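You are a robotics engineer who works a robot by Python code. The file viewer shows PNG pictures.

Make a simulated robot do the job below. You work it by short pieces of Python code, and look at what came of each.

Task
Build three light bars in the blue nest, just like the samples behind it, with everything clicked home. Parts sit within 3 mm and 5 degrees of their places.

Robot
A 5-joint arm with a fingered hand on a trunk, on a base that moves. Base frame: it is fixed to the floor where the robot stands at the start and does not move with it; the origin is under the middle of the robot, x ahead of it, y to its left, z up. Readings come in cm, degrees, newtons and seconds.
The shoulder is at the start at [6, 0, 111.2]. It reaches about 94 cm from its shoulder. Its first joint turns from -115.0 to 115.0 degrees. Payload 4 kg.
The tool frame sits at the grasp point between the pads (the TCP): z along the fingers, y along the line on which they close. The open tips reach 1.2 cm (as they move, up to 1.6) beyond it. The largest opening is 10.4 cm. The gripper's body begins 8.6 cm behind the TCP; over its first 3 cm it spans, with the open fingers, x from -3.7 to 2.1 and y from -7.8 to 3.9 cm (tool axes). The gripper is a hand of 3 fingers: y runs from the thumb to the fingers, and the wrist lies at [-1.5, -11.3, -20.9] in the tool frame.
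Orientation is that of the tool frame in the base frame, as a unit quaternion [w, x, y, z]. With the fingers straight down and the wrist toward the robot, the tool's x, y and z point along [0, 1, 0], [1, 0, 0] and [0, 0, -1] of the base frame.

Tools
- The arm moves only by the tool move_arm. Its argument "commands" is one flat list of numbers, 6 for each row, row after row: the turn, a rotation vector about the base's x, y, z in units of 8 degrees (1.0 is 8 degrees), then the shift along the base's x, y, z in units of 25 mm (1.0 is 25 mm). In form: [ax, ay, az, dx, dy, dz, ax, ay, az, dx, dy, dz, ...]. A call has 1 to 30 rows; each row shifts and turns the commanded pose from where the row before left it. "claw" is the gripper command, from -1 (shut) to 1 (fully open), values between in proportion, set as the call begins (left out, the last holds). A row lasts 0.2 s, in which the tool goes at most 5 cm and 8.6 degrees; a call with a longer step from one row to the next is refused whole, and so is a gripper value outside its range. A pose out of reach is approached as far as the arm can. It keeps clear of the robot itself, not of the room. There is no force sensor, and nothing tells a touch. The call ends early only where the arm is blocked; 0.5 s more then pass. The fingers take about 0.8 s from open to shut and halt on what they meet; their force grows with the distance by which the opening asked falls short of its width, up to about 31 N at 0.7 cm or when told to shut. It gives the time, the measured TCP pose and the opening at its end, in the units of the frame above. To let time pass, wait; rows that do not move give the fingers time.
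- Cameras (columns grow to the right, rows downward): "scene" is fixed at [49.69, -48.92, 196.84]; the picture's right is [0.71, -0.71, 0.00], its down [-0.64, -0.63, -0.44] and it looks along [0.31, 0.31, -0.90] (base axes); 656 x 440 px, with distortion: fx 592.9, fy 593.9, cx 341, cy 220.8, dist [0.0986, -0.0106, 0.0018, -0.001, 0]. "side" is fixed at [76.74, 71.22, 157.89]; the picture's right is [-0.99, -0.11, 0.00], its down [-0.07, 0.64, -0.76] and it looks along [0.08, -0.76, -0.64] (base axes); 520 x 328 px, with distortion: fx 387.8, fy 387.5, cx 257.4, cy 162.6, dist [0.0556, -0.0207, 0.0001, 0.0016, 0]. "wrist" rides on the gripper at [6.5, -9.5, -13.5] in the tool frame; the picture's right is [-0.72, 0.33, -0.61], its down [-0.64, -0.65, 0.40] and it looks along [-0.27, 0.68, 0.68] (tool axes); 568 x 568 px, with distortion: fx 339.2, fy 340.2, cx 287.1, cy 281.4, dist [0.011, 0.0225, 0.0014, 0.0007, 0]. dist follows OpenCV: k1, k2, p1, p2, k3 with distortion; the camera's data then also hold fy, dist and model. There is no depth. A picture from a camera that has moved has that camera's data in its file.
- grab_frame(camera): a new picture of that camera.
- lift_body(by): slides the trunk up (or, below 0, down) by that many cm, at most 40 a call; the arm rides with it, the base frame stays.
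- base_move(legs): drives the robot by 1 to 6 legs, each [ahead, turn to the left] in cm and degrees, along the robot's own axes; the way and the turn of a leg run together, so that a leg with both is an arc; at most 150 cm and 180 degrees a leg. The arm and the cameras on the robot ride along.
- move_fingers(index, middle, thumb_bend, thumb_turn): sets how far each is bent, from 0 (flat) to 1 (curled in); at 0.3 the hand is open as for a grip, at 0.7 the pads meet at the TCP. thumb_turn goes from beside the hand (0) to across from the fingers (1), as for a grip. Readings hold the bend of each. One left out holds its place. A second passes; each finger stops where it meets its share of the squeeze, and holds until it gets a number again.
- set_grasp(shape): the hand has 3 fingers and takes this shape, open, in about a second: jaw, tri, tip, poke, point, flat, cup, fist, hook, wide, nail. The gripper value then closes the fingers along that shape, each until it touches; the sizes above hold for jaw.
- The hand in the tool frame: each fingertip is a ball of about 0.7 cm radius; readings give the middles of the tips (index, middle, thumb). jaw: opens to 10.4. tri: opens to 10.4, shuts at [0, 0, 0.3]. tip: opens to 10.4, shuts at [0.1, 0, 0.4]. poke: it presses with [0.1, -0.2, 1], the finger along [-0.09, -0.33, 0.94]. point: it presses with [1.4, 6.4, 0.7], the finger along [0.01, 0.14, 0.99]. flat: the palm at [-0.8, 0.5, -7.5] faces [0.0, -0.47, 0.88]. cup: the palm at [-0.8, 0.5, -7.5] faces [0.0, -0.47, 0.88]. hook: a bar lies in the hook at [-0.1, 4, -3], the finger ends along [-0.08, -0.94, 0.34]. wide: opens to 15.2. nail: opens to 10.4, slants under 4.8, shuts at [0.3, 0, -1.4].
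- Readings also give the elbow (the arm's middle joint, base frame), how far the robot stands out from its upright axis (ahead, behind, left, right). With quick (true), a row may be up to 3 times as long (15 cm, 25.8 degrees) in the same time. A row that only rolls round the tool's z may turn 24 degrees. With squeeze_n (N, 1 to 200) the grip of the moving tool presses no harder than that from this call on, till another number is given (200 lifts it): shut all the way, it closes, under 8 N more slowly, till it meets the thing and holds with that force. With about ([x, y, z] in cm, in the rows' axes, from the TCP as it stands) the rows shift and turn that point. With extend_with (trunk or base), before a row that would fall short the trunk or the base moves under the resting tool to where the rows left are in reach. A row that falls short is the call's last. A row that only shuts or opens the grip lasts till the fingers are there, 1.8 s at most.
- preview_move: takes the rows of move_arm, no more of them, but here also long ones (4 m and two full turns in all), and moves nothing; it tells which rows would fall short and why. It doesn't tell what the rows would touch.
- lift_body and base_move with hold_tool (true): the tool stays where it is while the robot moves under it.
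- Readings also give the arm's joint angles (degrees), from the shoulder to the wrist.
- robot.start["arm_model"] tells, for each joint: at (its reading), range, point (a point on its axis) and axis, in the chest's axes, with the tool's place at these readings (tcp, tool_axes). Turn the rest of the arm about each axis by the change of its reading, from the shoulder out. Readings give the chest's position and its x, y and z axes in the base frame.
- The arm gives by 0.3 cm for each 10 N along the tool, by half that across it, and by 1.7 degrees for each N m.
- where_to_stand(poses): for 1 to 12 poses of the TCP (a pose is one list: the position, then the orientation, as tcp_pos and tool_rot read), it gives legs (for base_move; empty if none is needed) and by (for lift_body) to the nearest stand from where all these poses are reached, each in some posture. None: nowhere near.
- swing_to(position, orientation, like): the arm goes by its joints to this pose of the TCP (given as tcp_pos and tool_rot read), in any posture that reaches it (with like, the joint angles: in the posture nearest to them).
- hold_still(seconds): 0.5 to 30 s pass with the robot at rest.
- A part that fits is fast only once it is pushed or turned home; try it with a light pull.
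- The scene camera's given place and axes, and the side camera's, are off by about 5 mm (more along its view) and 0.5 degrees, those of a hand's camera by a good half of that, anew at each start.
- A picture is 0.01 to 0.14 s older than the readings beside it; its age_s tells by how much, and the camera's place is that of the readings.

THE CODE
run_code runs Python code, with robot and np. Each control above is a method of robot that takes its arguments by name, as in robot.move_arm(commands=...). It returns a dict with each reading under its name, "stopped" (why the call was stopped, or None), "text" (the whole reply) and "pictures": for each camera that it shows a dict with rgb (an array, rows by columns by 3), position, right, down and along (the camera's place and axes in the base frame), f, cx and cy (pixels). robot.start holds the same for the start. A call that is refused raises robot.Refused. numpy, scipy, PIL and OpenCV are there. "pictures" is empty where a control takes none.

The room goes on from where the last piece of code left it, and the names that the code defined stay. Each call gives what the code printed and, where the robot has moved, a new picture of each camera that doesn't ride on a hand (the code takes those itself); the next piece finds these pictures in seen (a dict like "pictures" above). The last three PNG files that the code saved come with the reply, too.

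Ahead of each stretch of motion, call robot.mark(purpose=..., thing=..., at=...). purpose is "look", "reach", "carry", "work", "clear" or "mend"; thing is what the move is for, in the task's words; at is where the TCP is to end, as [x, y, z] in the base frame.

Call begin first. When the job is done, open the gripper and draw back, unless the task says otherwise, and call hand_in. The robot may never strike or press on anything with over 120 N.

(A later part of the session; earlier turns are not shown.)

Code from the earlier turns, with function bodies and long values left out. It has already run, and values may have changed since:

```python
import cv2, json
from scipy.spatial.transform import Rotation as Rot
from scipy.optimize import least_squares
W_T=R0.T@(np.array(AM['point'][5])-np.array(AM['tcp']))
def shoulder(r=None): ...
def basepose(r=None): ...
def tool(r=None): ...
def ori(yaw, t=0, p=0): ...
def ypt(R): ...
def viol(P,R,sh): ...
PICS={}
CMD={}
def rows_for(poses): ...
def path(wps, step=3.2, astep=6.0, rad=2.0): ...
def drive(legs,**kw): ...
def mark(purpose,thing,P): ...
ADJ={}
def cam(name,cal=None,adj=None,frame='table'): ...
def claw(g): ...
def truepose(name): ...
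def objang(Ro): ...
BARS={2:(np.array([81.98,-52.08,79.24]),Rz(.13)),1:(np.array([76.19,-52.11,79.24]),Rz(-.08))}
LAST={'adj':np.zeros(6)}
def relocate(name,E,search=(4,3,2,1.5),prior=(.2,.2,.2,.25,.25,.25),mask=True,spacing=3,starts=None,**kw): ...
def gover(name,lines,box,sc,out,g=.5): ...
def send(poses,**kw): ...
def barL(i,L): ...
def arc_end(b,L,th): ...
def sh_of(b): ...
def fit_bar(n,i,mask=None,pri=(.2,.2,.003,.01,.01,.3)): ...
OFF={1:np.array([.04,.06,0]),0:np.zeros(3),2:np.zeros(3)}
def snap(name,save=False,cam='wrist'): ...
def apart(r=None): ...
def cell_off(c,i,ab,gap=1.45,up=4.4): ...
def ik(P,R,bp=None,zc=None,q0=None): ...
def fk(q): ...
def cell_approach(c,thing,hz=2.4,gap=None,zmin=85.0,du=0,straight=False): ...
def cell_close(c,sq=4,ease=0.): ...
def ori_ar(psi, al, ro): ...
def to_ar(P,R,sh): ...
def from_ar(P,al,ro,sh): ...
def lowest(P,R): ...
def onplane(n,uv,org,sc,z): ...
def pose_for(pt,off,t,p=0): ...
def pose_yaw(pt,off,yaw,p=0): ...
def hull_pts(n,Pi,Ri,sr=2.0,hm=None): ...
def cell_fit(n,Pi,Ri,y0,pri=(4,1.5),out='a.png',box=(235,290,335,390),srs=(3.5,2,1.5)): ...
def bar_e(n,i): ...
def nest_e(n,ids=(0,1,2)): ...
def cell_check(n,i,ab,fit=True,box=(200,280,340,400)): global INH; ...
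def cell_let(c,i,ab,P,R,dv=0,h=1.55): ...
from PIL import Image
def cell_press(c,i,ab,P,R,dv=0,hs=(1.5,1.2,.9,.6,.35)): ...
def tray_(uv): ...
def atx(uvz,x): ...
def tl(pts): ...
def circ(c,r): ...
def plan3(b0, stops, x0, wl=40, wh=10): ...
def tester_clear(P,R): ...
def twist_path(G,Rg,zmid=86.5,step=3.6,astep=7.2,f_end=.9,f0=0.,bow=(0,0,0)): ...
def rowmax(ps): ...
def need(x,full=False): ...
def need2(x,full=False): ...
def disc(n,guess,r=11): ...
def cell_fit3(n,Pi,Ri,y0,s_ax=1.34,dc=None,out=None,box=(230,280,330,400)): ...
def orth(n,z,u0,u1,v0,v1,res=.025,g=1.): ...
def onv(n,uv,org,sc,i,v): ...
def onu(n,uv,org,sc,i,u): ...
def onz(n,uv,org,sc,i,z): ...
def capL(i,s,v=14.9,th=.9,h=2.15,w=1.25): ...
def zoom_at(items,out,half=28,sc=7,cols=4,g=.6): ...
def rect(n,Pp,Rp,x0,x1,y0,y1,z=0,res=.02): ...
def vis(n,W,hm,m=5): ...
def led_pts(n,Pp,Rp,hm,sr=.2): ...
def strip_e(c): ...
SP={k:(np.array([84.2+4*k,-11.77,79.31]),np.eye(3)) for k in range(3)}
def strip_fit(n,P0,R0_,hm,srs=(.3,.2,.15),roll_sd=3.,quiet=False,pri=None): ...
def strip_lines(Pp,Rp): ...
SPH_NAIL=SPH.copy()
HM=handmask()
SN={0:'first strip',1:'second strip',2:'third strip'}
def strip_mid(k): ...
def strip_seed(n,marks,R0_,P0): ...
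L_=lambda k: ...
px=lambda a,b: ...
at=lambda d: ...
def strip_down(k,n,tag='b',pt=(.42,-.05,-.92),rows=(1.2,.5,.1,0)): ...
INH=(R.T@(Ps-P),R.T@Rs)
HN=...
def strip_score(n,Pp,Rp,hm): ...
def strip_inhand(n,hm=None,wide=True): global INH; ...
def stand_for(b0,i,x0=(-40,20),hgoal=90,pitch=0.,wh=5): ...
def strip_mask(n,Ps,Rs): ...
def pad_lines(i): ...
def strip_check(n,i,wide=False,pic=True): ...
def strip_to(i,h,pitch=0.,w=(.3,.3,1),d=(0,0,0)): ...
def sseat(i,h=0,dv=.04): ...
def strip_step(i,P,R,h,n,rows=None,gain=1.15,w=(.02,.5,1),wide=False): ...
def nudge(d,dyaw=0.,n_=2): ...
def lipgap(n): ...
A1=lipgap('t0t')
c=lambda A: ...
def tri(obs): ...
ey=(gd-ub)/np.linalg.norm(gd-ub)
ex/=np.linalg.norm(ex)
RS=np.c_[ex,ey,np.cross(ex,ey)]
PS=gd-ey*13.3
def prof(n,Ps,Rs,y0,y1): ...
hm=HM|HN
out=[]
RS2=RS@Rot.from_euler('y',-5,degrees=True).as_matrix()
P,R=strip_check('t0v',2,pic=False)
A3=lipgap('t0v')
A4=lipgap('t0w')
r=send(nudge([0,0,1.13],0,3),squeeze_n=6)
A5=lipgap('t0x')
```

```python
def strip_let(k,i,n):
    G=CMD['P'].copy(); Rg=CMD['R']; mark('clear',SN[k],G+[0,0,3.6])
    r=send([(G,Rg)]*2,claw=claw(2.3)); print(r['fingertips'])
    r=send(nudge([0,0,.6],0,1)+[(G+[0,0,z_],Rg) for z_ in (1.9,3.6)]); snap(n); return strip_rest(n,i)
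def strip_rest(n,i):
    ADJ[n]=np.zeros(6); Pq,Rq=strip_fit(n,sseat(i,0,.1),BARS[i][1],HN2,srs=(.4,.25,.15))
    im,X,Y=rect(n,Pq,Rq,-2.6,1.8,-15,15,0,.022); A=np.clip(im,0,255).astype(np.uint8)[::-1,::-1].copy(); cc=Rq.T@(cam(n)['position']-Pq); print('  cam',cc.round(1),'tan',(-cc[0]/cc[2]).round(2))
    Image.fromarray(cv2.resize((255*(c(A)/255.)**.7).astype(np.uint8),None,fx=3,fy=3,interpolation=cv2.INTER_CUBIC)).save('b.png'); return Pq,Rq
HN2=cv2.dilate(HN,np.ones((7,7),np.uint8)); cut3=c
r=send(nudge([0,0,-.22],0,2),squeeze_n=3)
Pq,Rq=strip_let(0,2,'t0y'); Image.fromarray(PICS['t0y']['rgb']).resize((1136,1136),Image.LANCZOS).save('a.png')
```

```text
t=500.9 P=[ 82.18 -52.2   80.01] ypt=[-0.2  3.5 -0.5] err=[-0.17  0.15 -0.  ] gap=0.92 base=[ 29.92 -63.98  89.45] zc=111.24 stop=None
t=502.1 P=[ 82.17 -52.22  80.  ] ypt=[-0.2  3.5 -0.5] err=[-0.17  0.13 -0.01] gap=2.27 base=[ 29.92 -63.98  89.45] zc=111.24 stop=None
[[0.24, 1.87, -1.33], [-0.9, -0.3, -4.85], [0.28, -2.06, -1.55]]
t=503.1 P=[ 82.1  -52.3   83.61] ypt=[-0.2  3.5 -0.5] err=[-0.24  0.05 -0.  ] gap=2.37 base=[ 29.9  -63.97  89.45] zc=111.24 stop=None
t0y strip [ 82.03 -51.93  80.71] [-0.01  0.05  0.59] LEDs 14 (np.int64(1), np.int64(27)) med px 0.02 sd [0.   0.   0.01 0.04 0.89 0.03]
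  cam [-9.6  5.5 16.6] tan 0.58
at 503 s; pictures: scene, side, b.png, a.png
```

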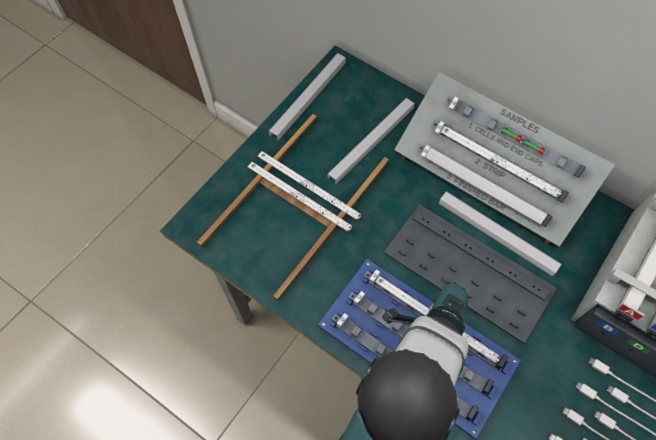

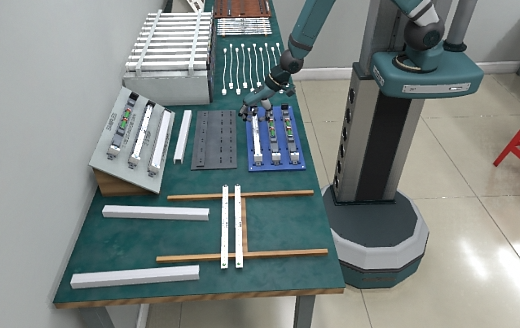

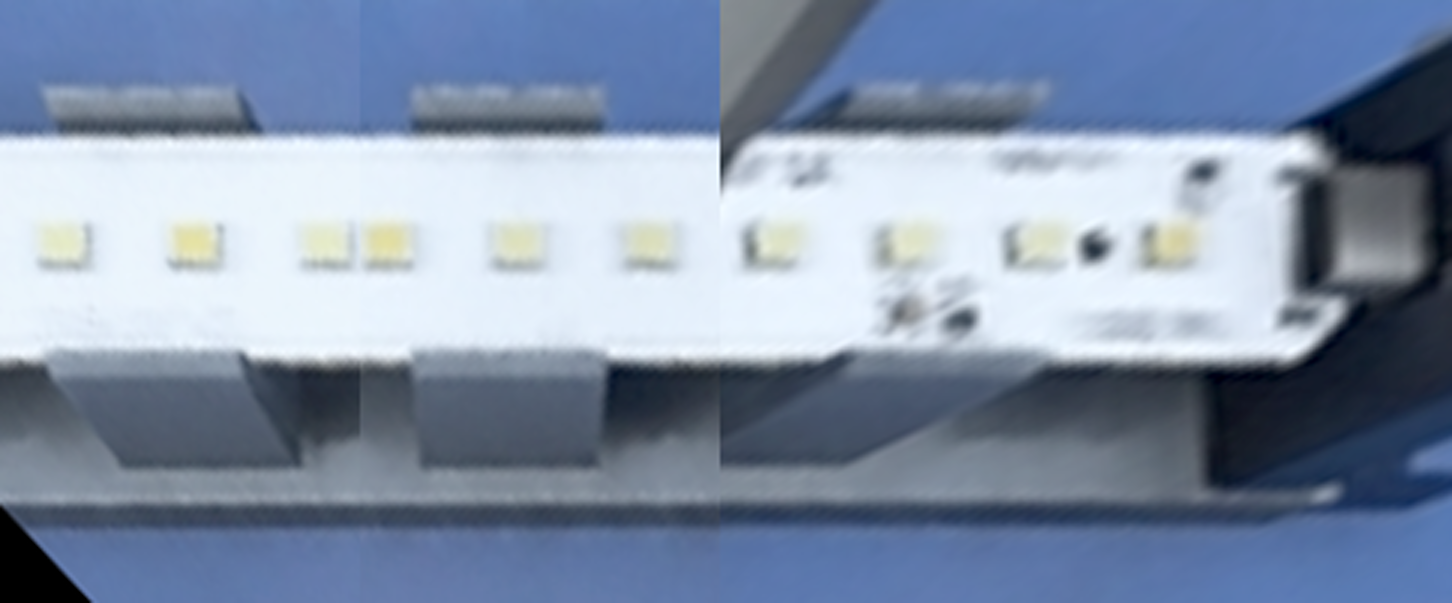

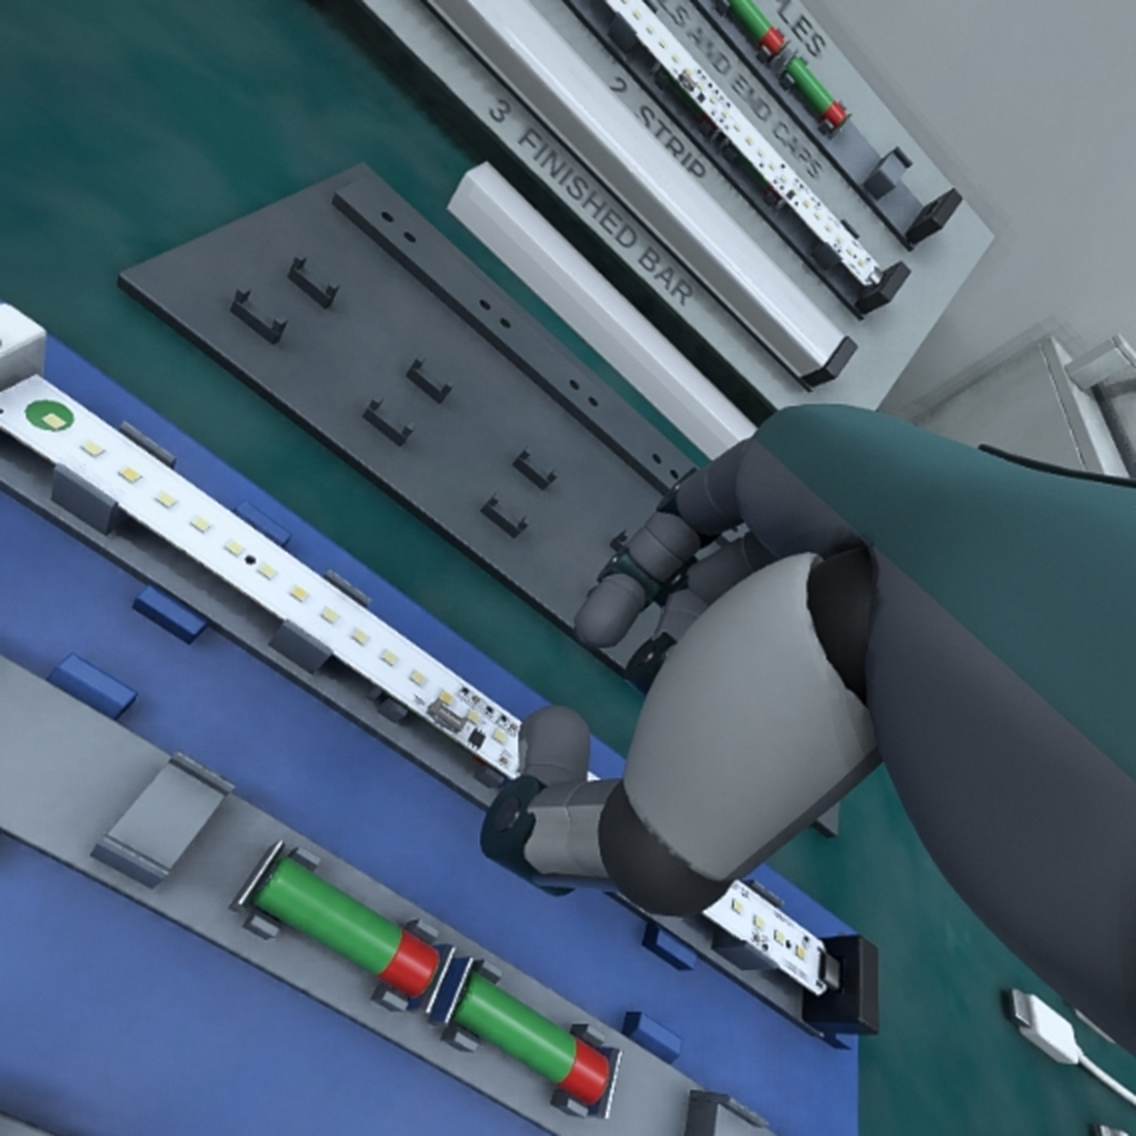

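```python
SPH=SPH_NAIL[:9].copy()
def strip_go(k,t=1.5,hgoal=90):
    b0=basepose(); Rg=ori(0,t); G=SP[k][0]-Rg@np.array([.38,-.1,-.9])
    o=least_squares(lambda x:[viol(G,Rg,sh_of(arc_end(b0,*x)))*300,(b0[2]+x[1]-hgoal)/3],[40,0]); mark('reach',SN[k],G); drive([o.x])
    G,Rg=pose_yaw(SP[k][0]+[0,0,1.8],np.array([.38,-.1,-.9]),objang(SP[k][1])[0]); t_=ypt(Rg)[1]
    ps=path([(G+[0,0,1.6],t_,0),(G+[0,0,.4],t_,0)],step=3.4,rad=2)+[(G,Rg)]; print(len(ps),rowmax(ps),[round(float(lowest(*p)),1) for p in ps])
    pv=robot.preview_move(commands=rows_for(ps))['text']; assert pv.startswith('every'),pv
    r=send(ps,claw=claw(2.35),squeeze_n=4); n='t%da'%k; snap(n); Ps,Rs=strip_fit(n,*SP[k],HN2,srs=(.4,.25,.15)); P,R=truepose(n); print('strip in tool',R.T@(Ps-P),r['fingertips'])
    gover(n,strip_lines(Ps,Rs),(0,60,480,540),2,'a.png',g=.9)
strip_go(1)
```

```text
t=505.9 P=[82.54 -9.79 83.75] ypt=[-0.2  3.5 -0.5] err=[0. 0. 0.] gap=2.37 base=[ 30.45 -21.45  89.43] zc=111.2 stop=None
5 (np.float64(0.93), np.float64(2.61)) [83.8, 83.1, 82.2, 81.1, 80.7]
t=507.2 P=[ 88.7  -12.22  79.94] ypt=[ 0.2  1.2 -0. ] err=[ 0.   -0.03 -0.29] gap=2.37 base=[ 30.4  -21.62  89.42] zc=111.14 stop=None
t1a strip [ 88.62 -11.86  79.28] [0.26 0.12 0.22] LEDs 15 (np.int64(1), np.int64(27)) med px 0.03 sd [0.   0.   0.01 0.03 0.75 0.02]
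strip in tool [ 0.36 -0.18  0.73] [[0.17, 1.9, -1.35], [-0.98, -0.35, -4.68], [0.28, -1.82, -1.5]]
at 507 s; pictures: scene, side, a.png
```

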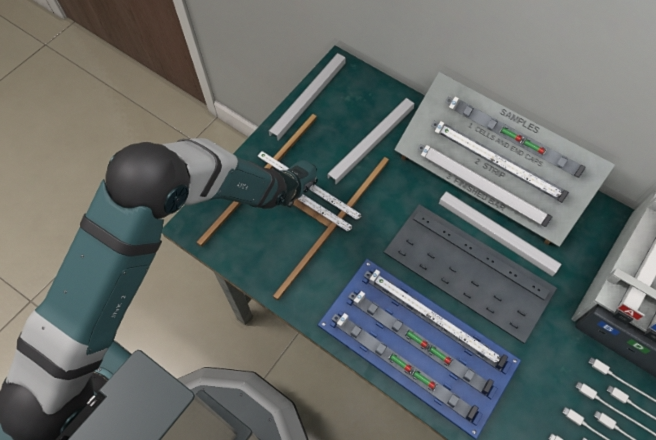

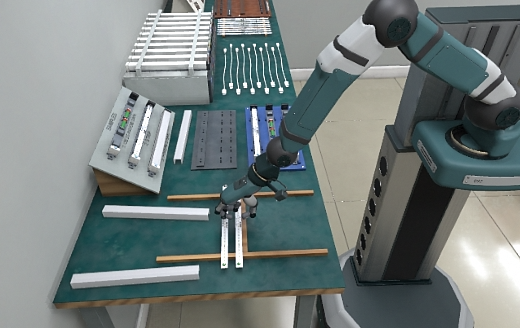

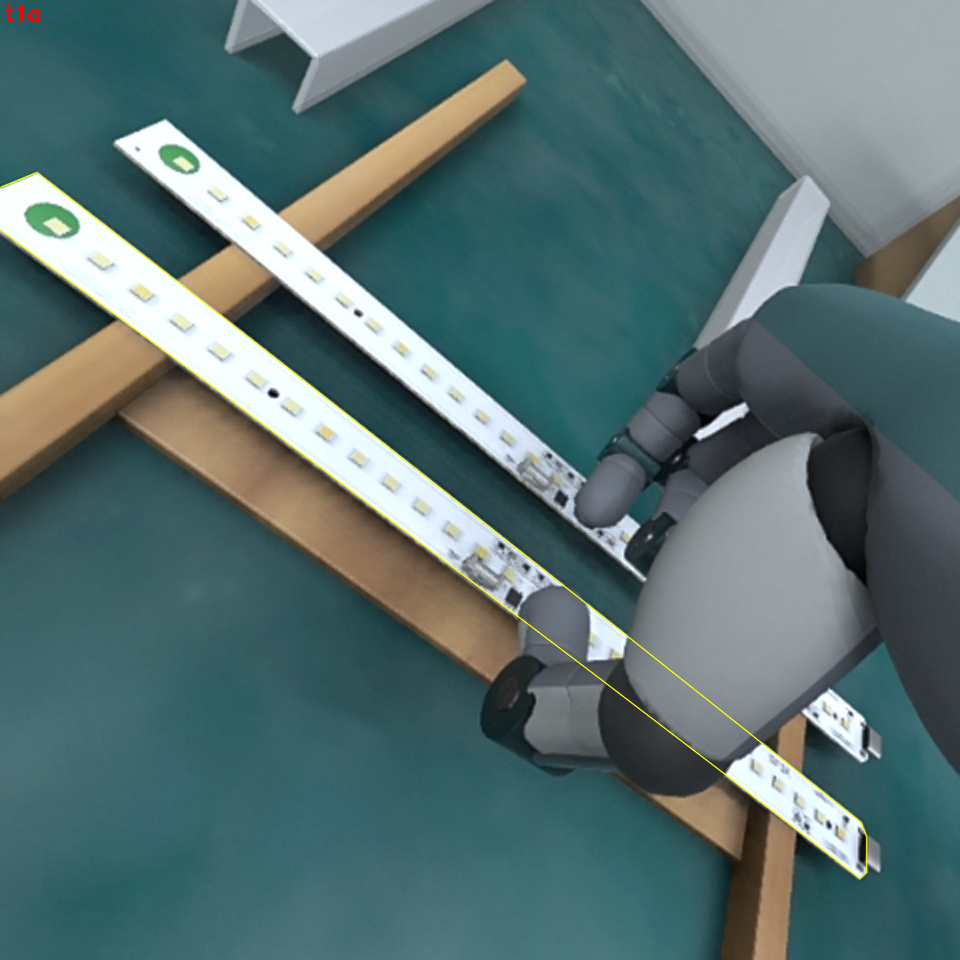

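```python
HN_=HN; 
def strip_take(k,pt=(.36,.03,-.90)):
    global INH
    Ps,Rs=strip_down(k,'t%da'%k,'b',pt=pt,rows=(1.0,.4,.08,0)); P,R=truepose('t%db'%k); d=R.T@(Ps-P)
    if not(-1.06<d[2]<-.8 and abs(d[1])<.3): print('NOT CLOSING'); return
    G,Rg=CMD['P'].copy(),CMD['R']; r=send([(G,Rg)]*3,claw=-1,squeeze_n=4); n='t%dg'%k; snap(n)
    Ps,Rs=strip_fit(n,Ps,Rs,HN,srs=(.5,.3,.15),roll_sd=10); P,R=truepose(n); INH=(R.T@(Ps-P),R.T@Rs); print('strip in tool',INH[0],r['fingertips'],apart())
    gover(n,strip_lines(Ps,Rs),(220,270,350,420),5,'b.png',g=.9)
strip_take(1)
```

```text
t=508.3 P=[ 88.46 -12.16  78.43] ypt=[ 0.2  1.3 -0.1] err=[-0.13  0.04  0.05] gap=2.37 base=[ 30.39 -21.6   89.42] zc=111.15 stop=None
t1b strip [ 88.58 -11.9   79.29] [0.19 0.09 0.38] LEDs 16 (np.int64(1), np.int64(27)) med px 0.04 sd [0.   0.   0.   0.03 0.64 0.02]
strip in tool [ 0.31  0.11 -0.88] [[0.17, 1.9, -1.35], [-0.98, -0.35, -4.68], [0.28, -1.82, -1.5]]
t=509.9 P=[ 88.43 -12.16  78.48] ypt=[ 0.2  1.3 -0.1] err=[-0.16  0.04  0.1 ] gap=1.09 base=[ 30.37 -21.61  89.43] zc=111.14 stop=None
t1g strip [ 88.4  -11.9   79.28] [0.92 0.1  0.25] LEDs 16 (np.int64(1), np.int64(27)) med px 0.04 sd [0.   0.   0.   0.03 0.66 0.02]
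strip in tool [ 0.31 -0.03 -0.82] [[0.23, 1.25, -1.27], [-0.95, -0.42, -5.32], [0.19, -1.49, -1.47]] 2.74
at 510 s; pictures: scene, side, a.png, b.png
```

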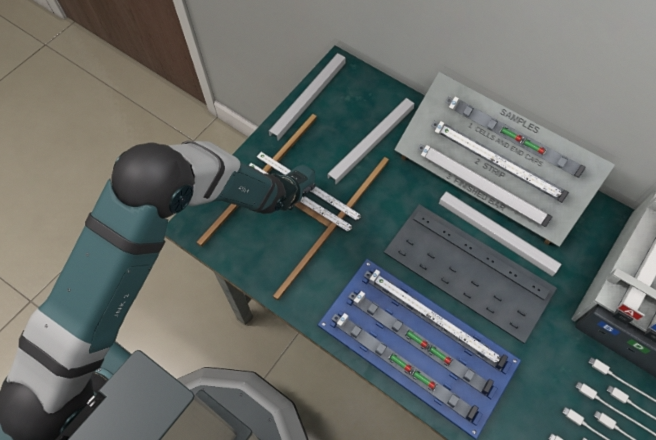

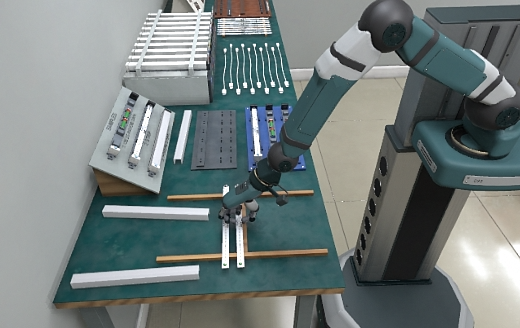

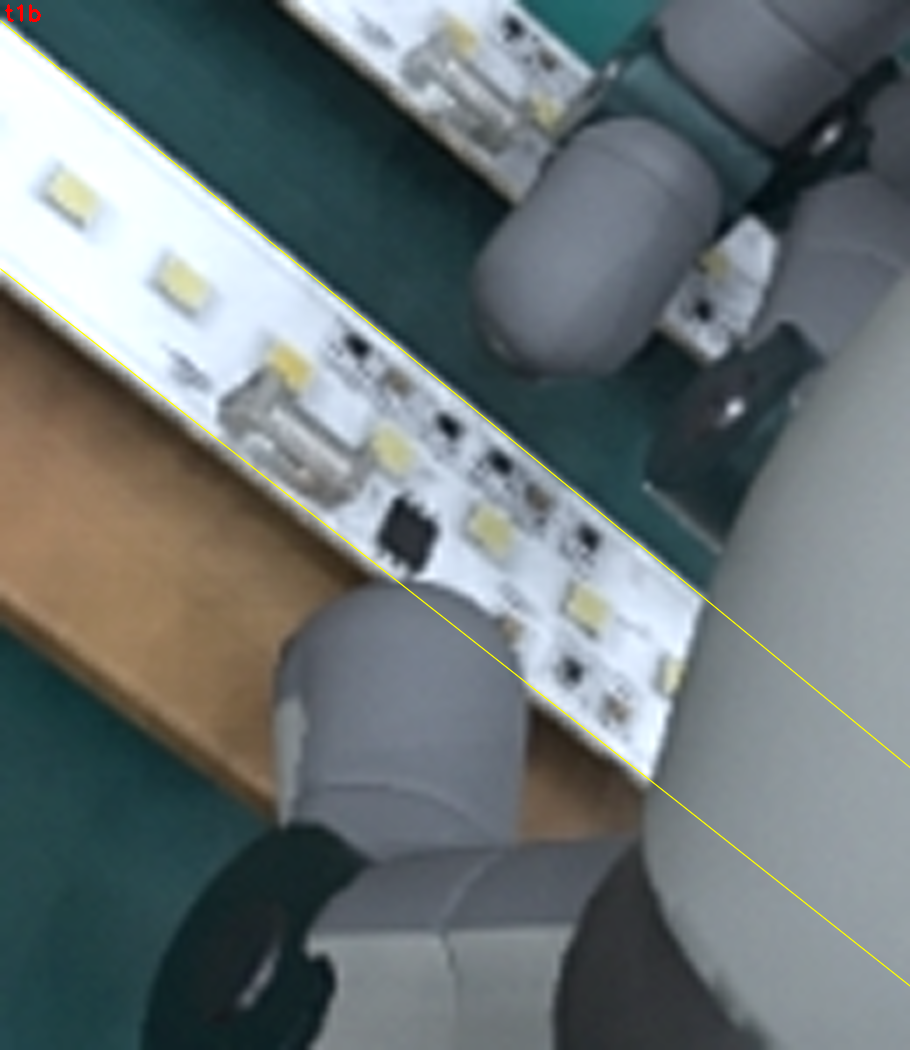

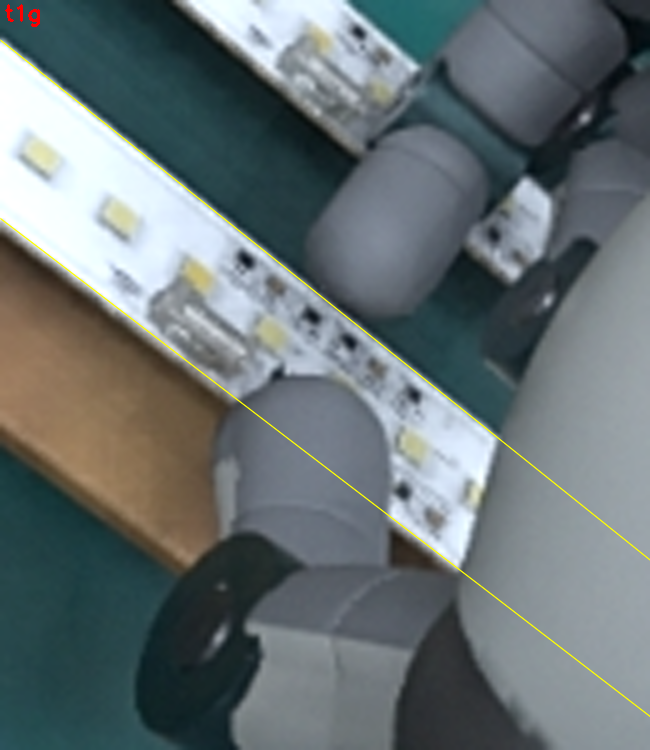

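```python
def strip_lift(k,i,z=83.7):
    G,Rg=CMD['P'].copy(),CMD['R']; t_=ypt(Rg)[1]; mark('carry',SN[k],sseat(i)-[0,.3,.75])
    u_=max(sseat(i)[0]+.1,73.); sh=shoulder(); G2=np.array([u_,sh[1]+(G[1]-sh[1])*(u_-sh[0])/(G[0]-sh[0]),z])
    ps=[(G+[0,0,z_],Rg) for z_ in (.25,.65,1.3)]; P0=CMD['P'].copy(); CMD['P']=ps[-1][0]; ps+=path([(G+[-1.,0,3.6],t_,0),(G2,t_,0)],step=2.8,rad=2.5); CMD['P']=P0
    pv=robot.preview_move(commands=rows_for(ps))['text']; assert pv.startswith('every'),pv
    r=send(ps); n='t%dh'%k; snap(n); Ps,Rs=strip_inhand(n); gover(n,strip_lines(Ps,Rs),(0,60,480,540),2,'a.png',g=.9); return Ps,Rs
def stand_yaw(b0,i,x0=(-40,0),hgoal=90,wh=5):
    e=ypt(CMD['R']); P,R=tool(); dy=objang(R@INH[1])[0]-ypt(R)[0]; Rg=ori(objang(BARS[i][1])[0]-dy,e[1],0); G=sseat(i)-Rg@INH[0]
    def f(x):
        b=arc_end(b0,*x); s_=sh_of(b); w=G+Rg@W_T-s_; return [viol(G,Rg,s_)*300,(b[2]-hgoal)/wh,max(0,30-np.hypot(*w[:2])),max(0,b[0]-40.5)*3]
    o=least_squares(f,x0); print('leg',o.x,'to',arc_end(b0,*o.x),o.fun,'tool',ypt(Rg)); return o.x
Ps,Rs=strip_lift(1,1); leg=stand_yaw(basepose(),1)
```

```text
t=512.2 P=[ 76.24 -12.83  83.68] ypt=[ 0.   1.1 -0.3] err=[-0.18  0.08 -0.02] gap=1.04 base=[ 30.39 -21.6   89.42] zc=111.14 stop=None
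t1h strip [ 76.29 -12.53  84.48] [ 0.14 -1.5   0.39] LEDs 16 (np.int64(1), np.int64(27)) med px 0.02 sd [0.   0.   0.   0.03 0.65 0.02]
in tool [ 0.31 -0.01 -0.8 ] tool [-0.03  1.01 -0.27] apart 2.74
leg [-39.44   0.58] to [ 30.19 -61.04  90.  ] [-0.  0.  0.  0.] tool [-0.16  1.13 -0.  ]
at 512 s; pictures: scene, side, a.png
```

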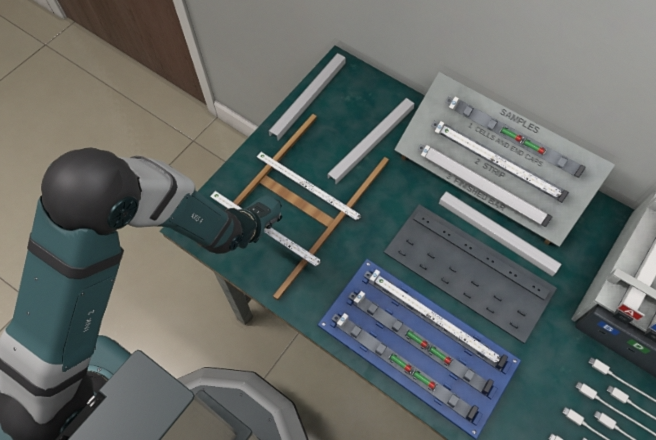

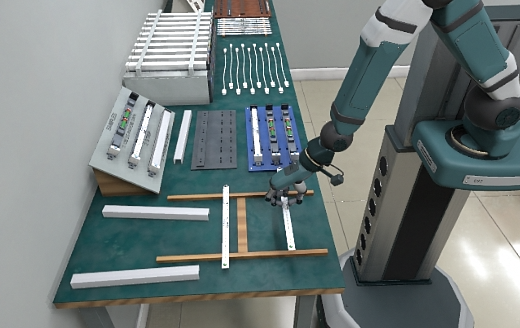

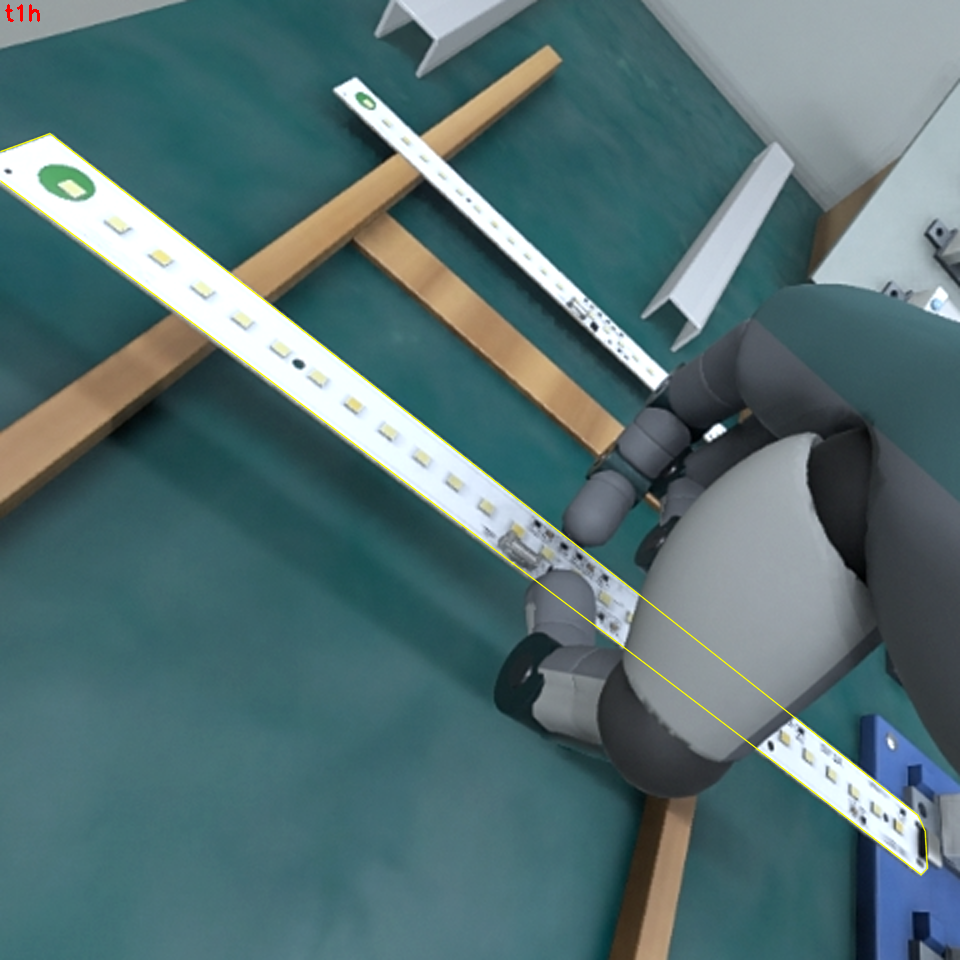

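```python
def sseat(i,h=0,dv=.08): return BARS[i][0]+OFF[i]*[1,0,0]+BARS[i][1]@np.array([0,dv,1.15+.16+h])
STRIPPED={2}
def ridge_e(i,far=True):
    L=[]
    for v in (11.5,5.5,-11):
        L+=[[[-1.04,v+.6,0],[-1.04,v-.6,0]]]+([[[.97,v-.6,1.55],[.97,v+.6,1.55]]] if far else [])
    return barL(i,L)
def strip_check(n,i,wide=False,pic=True):
    ADJ[n]=np.zeros(6); Ps,Rs=strip_inhand(n,wide=wide); hm=cv2.dilate(HN,np.ones((5,5),np.uint8))|strip_mask(n,Ps,Rs)
    for j in STRIPPED: hm=hm|strip_mask(n,sseat(j),BARS[j][1])
    LAST['adj']=LAST['adj']*[1,1,1,0,0,0]
    P,R=relocate(n,nest_e(n)+sum([ridge_e(j,False) for j in range(3)],[]),mask=hm,spacing=2,prior=(.2,.2,.2,.08,.08,.1)); Ps,Rs=P+R@INH[0],R@INH[1]
    Pb,Rb=fit_bar(n,i,mask=hm); print('bar',Pb-BARS[i][0],(objang(Rb)[0]-objang(BARS[i][1])[0]).round(2))
    rel=lambda y:(BARS[i][1].T@(Ps+Rs@[0,y,0]-sseat(i))-[0,y,0]).round(2)
    print('strip - seat at pads +11.5',rel(11.5),' 0',rel(0),' -11',rel(-11),'angles',objang(BARS[i][1].T@Rs))
    if pic: gover(n,pad_lines(i)+capL(i,1)+capL(i,-1),(0,60,480,540),3,'a.png',g=.8)
    return P,R
def strip_over(k,i,h=1.7):
    G,Rg=strip_to(i,h,w=(.02,.5,1)); e=ypt(Rg)
    ps=path([(G+[0,0,1.2],e[1],e[2]),(G+[0,0,.3],e[1],e[2])],step=2.,astep=3,rad=1.)+[(G,Rg)]; print(len(ps),rowmax(ps),[round(float(p[2]),1) for p,_ in ps])
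    pv=robot.preview_move(commands=rows_for(ps))['text']; assert pv.startswith('every'),pv
    r=send(ps); n='t%dp'%k; snap(n); LAST['adj']=np.zeros(6); return strip_check(n,i,wide=True)
r=drive([leg]); snap('t1o'); Ps,Rs=strip_inhand('t1o')
if abs(objang(Rs)[1])<4: P,R=strip_over(1,1)
```

```text
t=514.8 P=[ 75.92 -52.09  83.69] ypt=[ 0.6  1.  -0.2] err=[0. 0. 0.] gap=1.03 base=[ 30.22 -61.2   90.13] zc=111.14 stop=None
t1o strip [ 75.97 -51.77  84.52] [ 1.78 -1.11  0.41] LEDs 16 (np.int64(1), np.int64(27)) med px 0.03 sd [0.   0.   0.   0.03 0.65 0.02]
in tool [ 0.33 -0.03 -0.8 ] tool [ 0.6   1.04 -0.2 ] apart 2.74
left over [-0.13 -0.   -0.  ] tool [-1.15  2.02 -0.59]
4 (np.float64(1.16), np.float64(0.96)) [83.3, 82.4, 81.9, 81.6]
t=515.9 P=[ 76.52 -52.19  81.73] ypt=[-0.8  1.8 -0.4] err=[0.17 0.11 0.11] gap=1.03 base=[ 30.22 -61.11  90.1 ] zc=111.29 stop=None
t1p strip [ 76.47 -51.86  82.51] [ 0.37 -0.3   0.07] LEDs 16 (np.int64(1), np.int64(27)) med px 0.02 sd [0.   0.   0.   0.03 0.66 0.02]
in tool [ 0.33 -0.03 -0.8 ] tool [-0.81  1.89 -0.4 ] apart 2.74
reloc [ 0.07 -0.12 -0.09  0.1  -0.22  0.03] score [22. 22. 22.]
bar [0.02 0.01 0.  ] 0.01
strip - seat at pads +11.5 [0.14 0.01 1.65]  0 [0.22 0.01 1.69]  -11 [0.29 0.01 1.73] angles [ 0.37 -0.2  -0.15]
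at 516 s; pictures: scene, side, a.png
```

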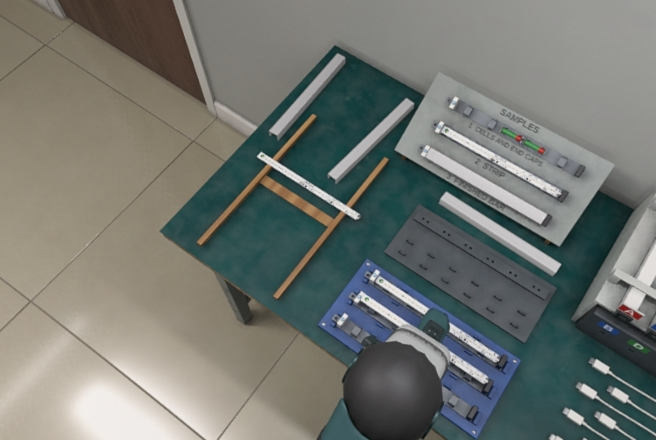

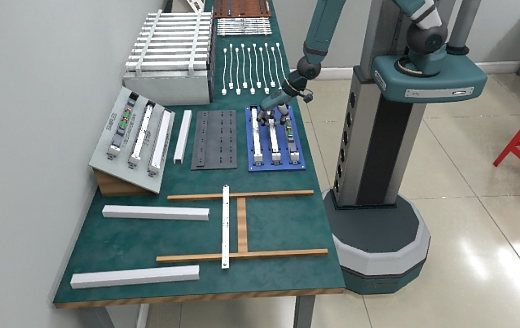

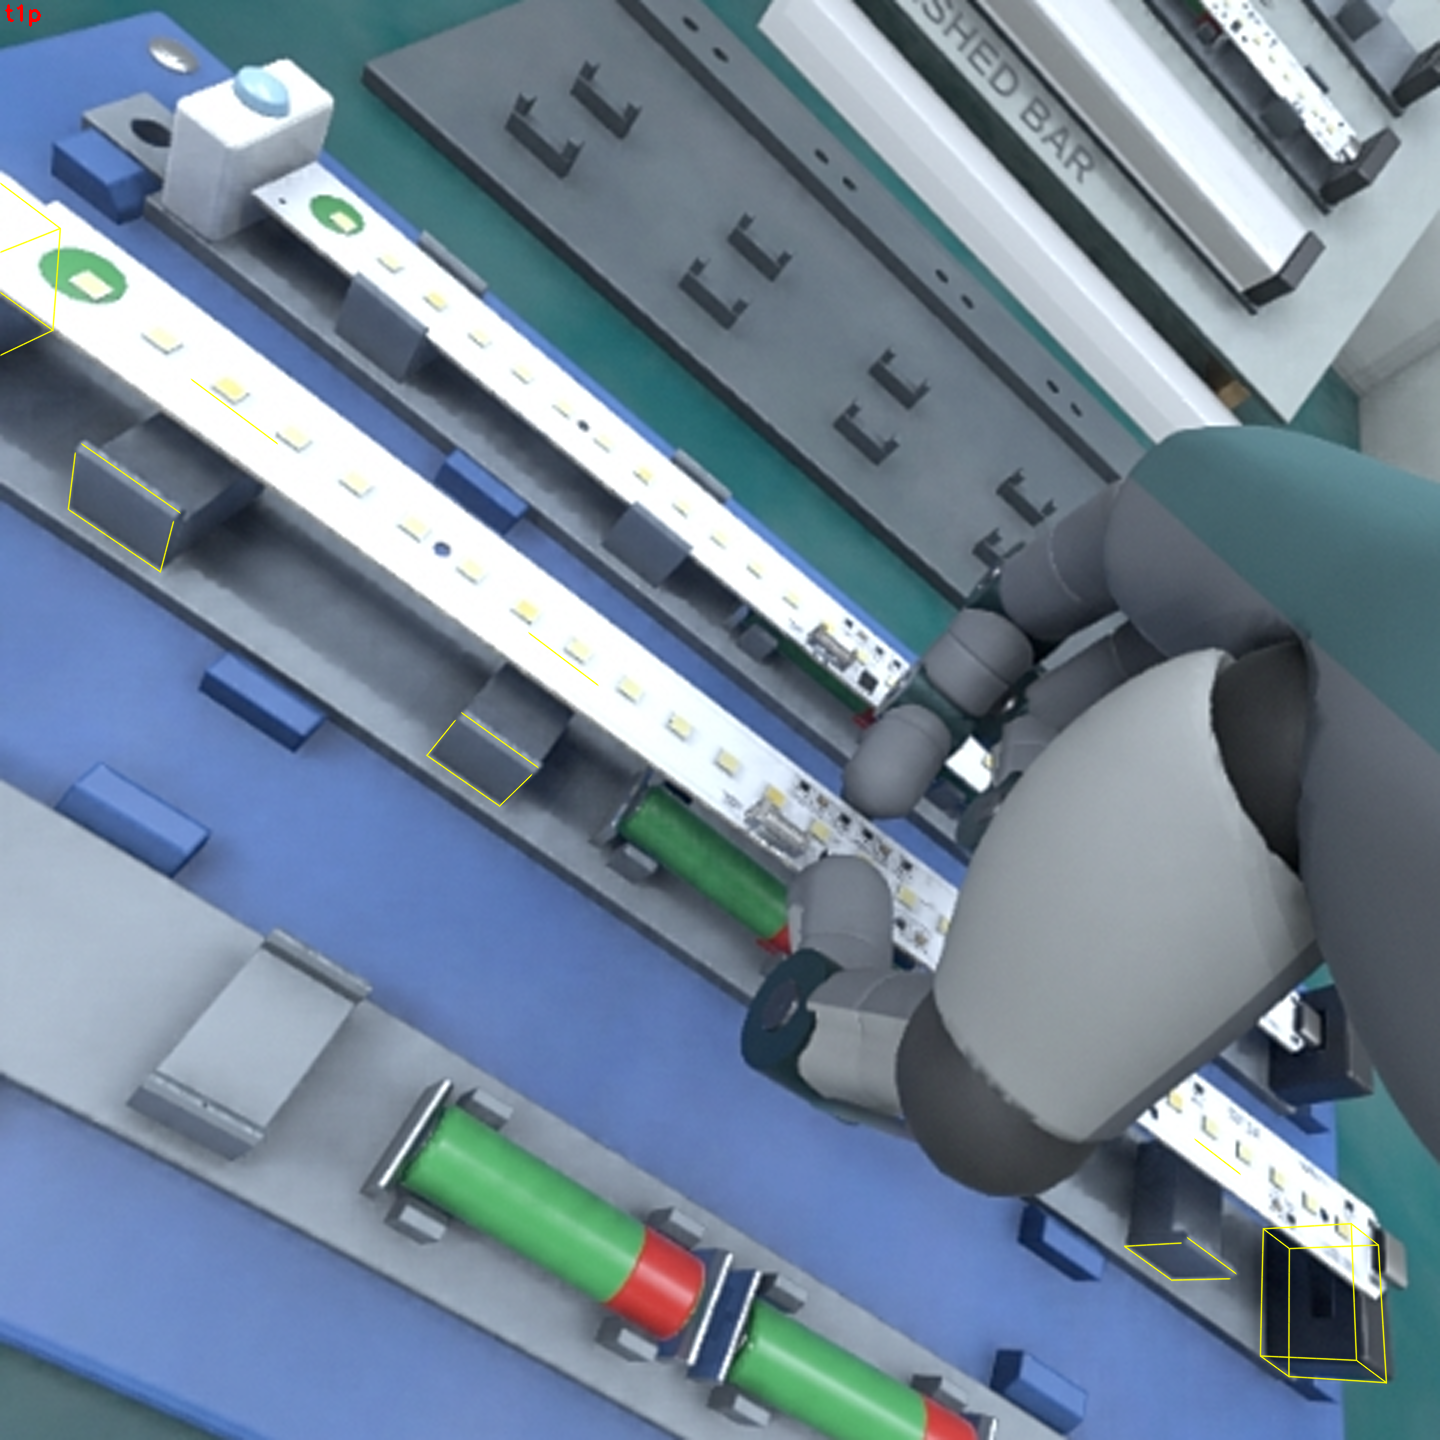

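```python
r=send(nudge([-.12,0,-1.0],-.18,3)); snap('t1q'); P,R=strip_check('t1q',1,pic=False)
```

```text
t=517.0 P=[ 76.32 -52.24  80.7 ] ypt=[-1.2  2.2 -0.4] err=[0.09 0.06 0.08] gap=1.03 base=[ 30.21 -61.1   90.11] zc=111.29 stop=None
t1q strip [ 76.32 -51.92  81.47] [-0.01  0.14  0.21] LEDs 16 (np.int64(1), np.int64(27)) med px 0.04 sd [0.   0.   0.   0.03 0.65 0.02]
in tool [ 0.33 -0.03 -0.8 ] tool [-1.2   2.15 -0.41] apart 2.74
reloc [ 0.11 -0.05 -0.07  0.07 -0.23  0.08] score [21.5 21.6 21.5]
bar [0.01 0.01 0.  ] 0.01
strip - seat at pads +11.5 [0.09 0.03 0.71]  0 [0.1  0.03 0.67]  -11 [0.11 0.03 0.63] angles [ 0.05  0.21 -0.02]
at 517 s; pictures: scene, side
```

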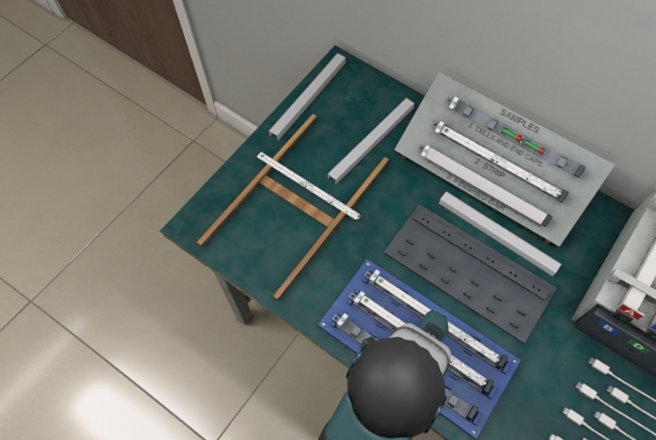

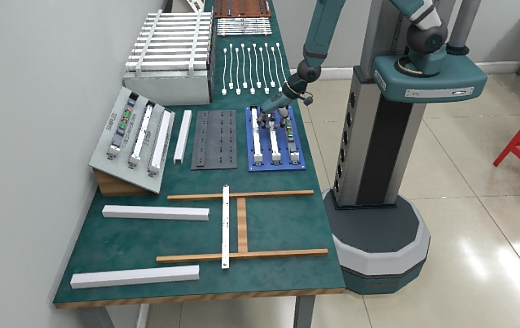

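```python
mark('work',SN[1],CMD['P']-[0,0,.7])
ps=nudge([-.08,0,-.2],0,1); G=ps[-1][0]; r=send(ps+[(G-[0,0,z_],ps[-1][1]) for z_ in (.2,.42,.68)]); snap('t1s'); P,R=strip_check('t1s',1,pic=False); A=lipgap('t1s')
Image.fromarray(cv2.resize((255*(cut3(A)/255.)**.7).astype(np.uint8),None,fx=3,fy=3,interpolation=cv2.INTER_CUBIC)).save('b.png')
```

```text
t=518.0 P=[ 76.32 -52.29  80.  ] ypt=[-1.1  2.2 -0.5] err=[0.17 0.01 0.26] gap=1.05 base=[ 30.18 -61.11  90.11] zc=111.3 stop=None
t1s strip [ 76.3  -51.98  80.84] [-0.04  0.17  0.74] LEDs 16 (np.int64(1), np.int64(27)) med px 0.04 sd [0.   0.   0.   0.03 0.65 0.02]
in tool [ 0.33 -0.03 -0.84] tool [-1.16  2.16 -0.56] apart 2.76
reloc [-0.02 -0.06 -0.07  0.03 -0.02  0.04] score [22.2 22.2 16.1 22.2]
bar [0.   0.01 0.  ] 0.03
strip - seat at pads +11.5 [-0.04 -0.04  0.08]  0 [-0.05 -0.04  0.04]  -11 [-0.05 -0.04  0.  ] angles [-0.02  0.19  0.72]
at 518 s; pictures: scene, side, b.png
```

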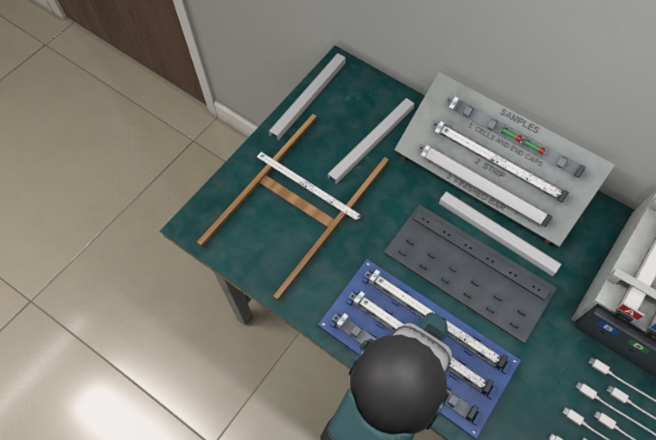

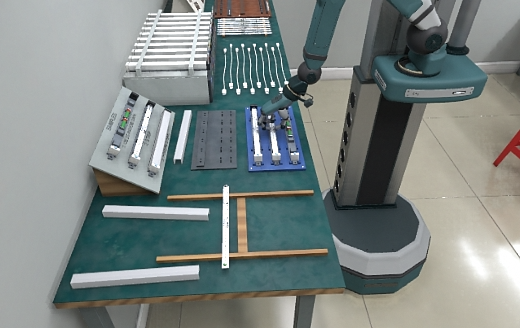

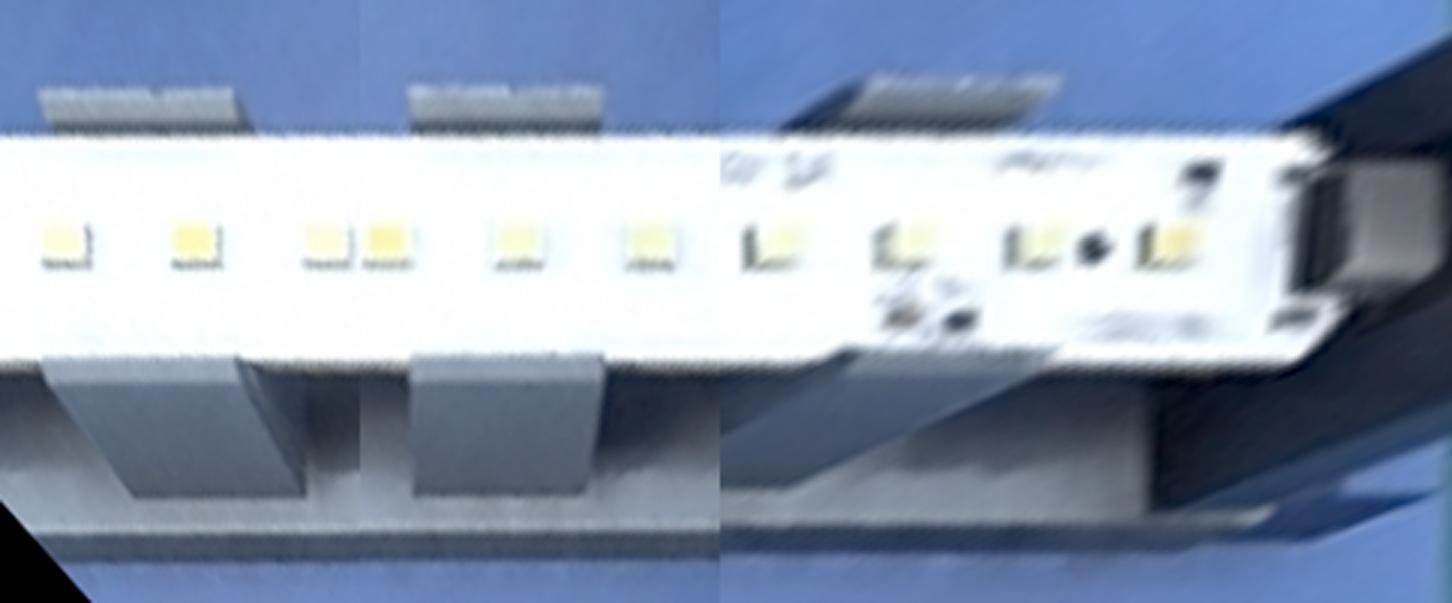

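```python
def strip_let(k,i,n):
    G=CMD['P']+[0,0,.17]; Rg=CMD['R']; mark('clear',SN[k],G+[0,0,3.6])
    r=send([(G,Rg)]*2,claw=claw(2.35)); print(r['fingertips'])
    r=send([(G+[0,0,z_],Rg) for z_ in (.6,1.9,3.7)]); snap(n); STRIPPED.add(i); Pq,Rq=strip_rest(n,i); print('vs seat',Pq-sseat(i)); return Pq,Rq
Pq,Rq=strip_let(1,1,'t1y')
for ush in (28,29,30,31): 
    Rg=ori(0,1.5); print(ush,ik(sseat(0)-Rg@[.35,-.1,-.8],Rg,np.array([ush,-60.3,90]))[0].round(1), ik(np.array([107.3,-52.8,79.4]),ori(0,1.5),np.array([ush,-60.8,90])))
```

```text
t=518.9 P=[ 76.32 -52.29  79.99] ypt=[-1.1  2.2 -0.4] err=[0.16 0.01 0.08] gap=2.28 base=[ 30.2  -61.1   90.11] zc=111.29 stop=None
[[0.15, 1.92, -1.28], [-0.88, -0.42, -5.15], [0.27, -1.99, -1.42]]
t=520.0 P=[ 76.1  -52.35  83.53] ypt=[-1.3  2.2 -0.4] err=[-0.05 -0.05 -0.08] gap=2.37 base=[ 30.22 -61.11  90.11] zc=111.29 stop=None
t1y strip [ 76.22 -51.89  80.73] [-0.2   0.13  0.92] LEDs 14 (np.int64(1), np.int64(27)) med px 0.01 sd [0.   0.   0.01 0.04 0.89 0.03]
  cam [-9.7  5.9 16.5] tan 0.59
vs seat [-0.1   0.11 -0.  ]
28 [ 89.4  38.1 136.1 -31.2   1.3] (array([89.68, 83.11, 31.46, 28.42,  1.13]), np.float64(0.17626459197767524))
29 [ 89.4  37.7 137.8 -32.5   1.4] (array([89.68, 79.12, 39.53, 24.34,  1.13]), np.float64(0.17585956608774952))
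30 [ 89.4  37.3 139.6 -33.9   1.4] (array([89.67, 76.09, 45.73, 21.18,  1.13]), np.float64(0.1754443269775684))
31 [ 89.3  37.  141.3 -35.3   1.4] (array([89.67, 73.55, 50.96, 18.48,  1.14]), np.float64(0.1750184847564727))
at 520 s; pictures: scene, side, b.png
```

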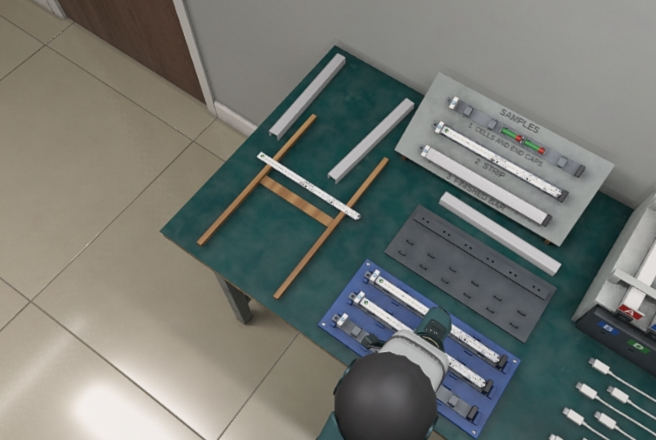

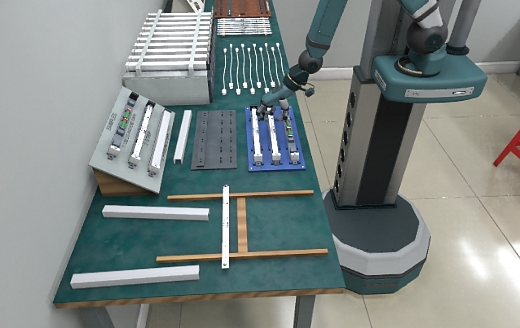

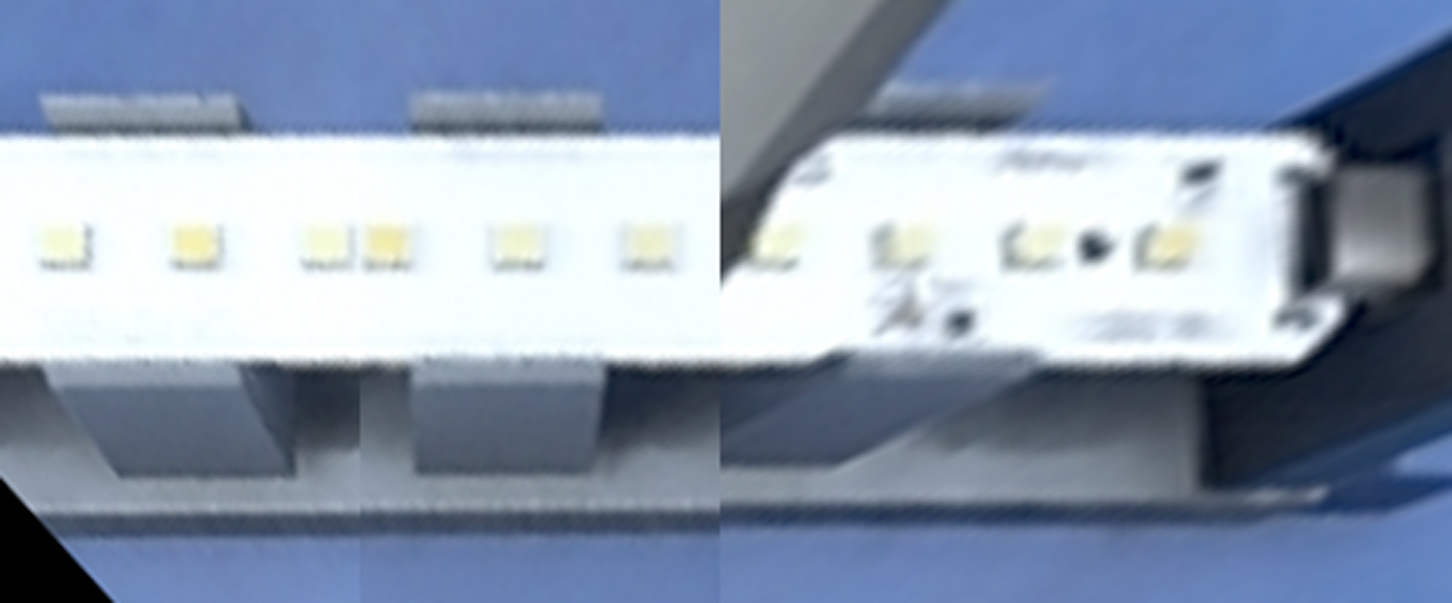

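```python
strip_go(2)
```

```text
t=522.4 P=[ 76.18 -13.32  83.6 ] ypt=[-1.4  2.2 -0.4] err=[0. 0. 0.] gap=2.37 base=[ 30.18 -22.11  90.06] zc=111.19 stop=None
8 (np.float64(0.32), np.float64(2.85)) [83.9, 83.6, 83.3, 83.0, 82.6, 82.2, 81.1, 80.7]
t=524.3 P=[ 92.3  -12.03  80.28] ypt=[-0.2  1.6  0.3] err=[0.04 0.16 0.05] gap=2.37 base=[ 30.2  -22.08  90.08] zc=111.19 stop=None
t2a strip [ 92.05 -11.81  79.29] [0.17 0.04 0.29] LEDs 15 (np.int64(1), np.int64(27)) med px 0.03 sd [0.   0.   0.01 0.03 0.78 0.02]
strip in tool [ 0.19 -0.26  1.  ] [[0.15, 1.92, -1.28], [-0.88, -0.24, -4.66], [0.27, -2.02, -1.54]]
at 524 s; pictures: scene, side, a.png
```

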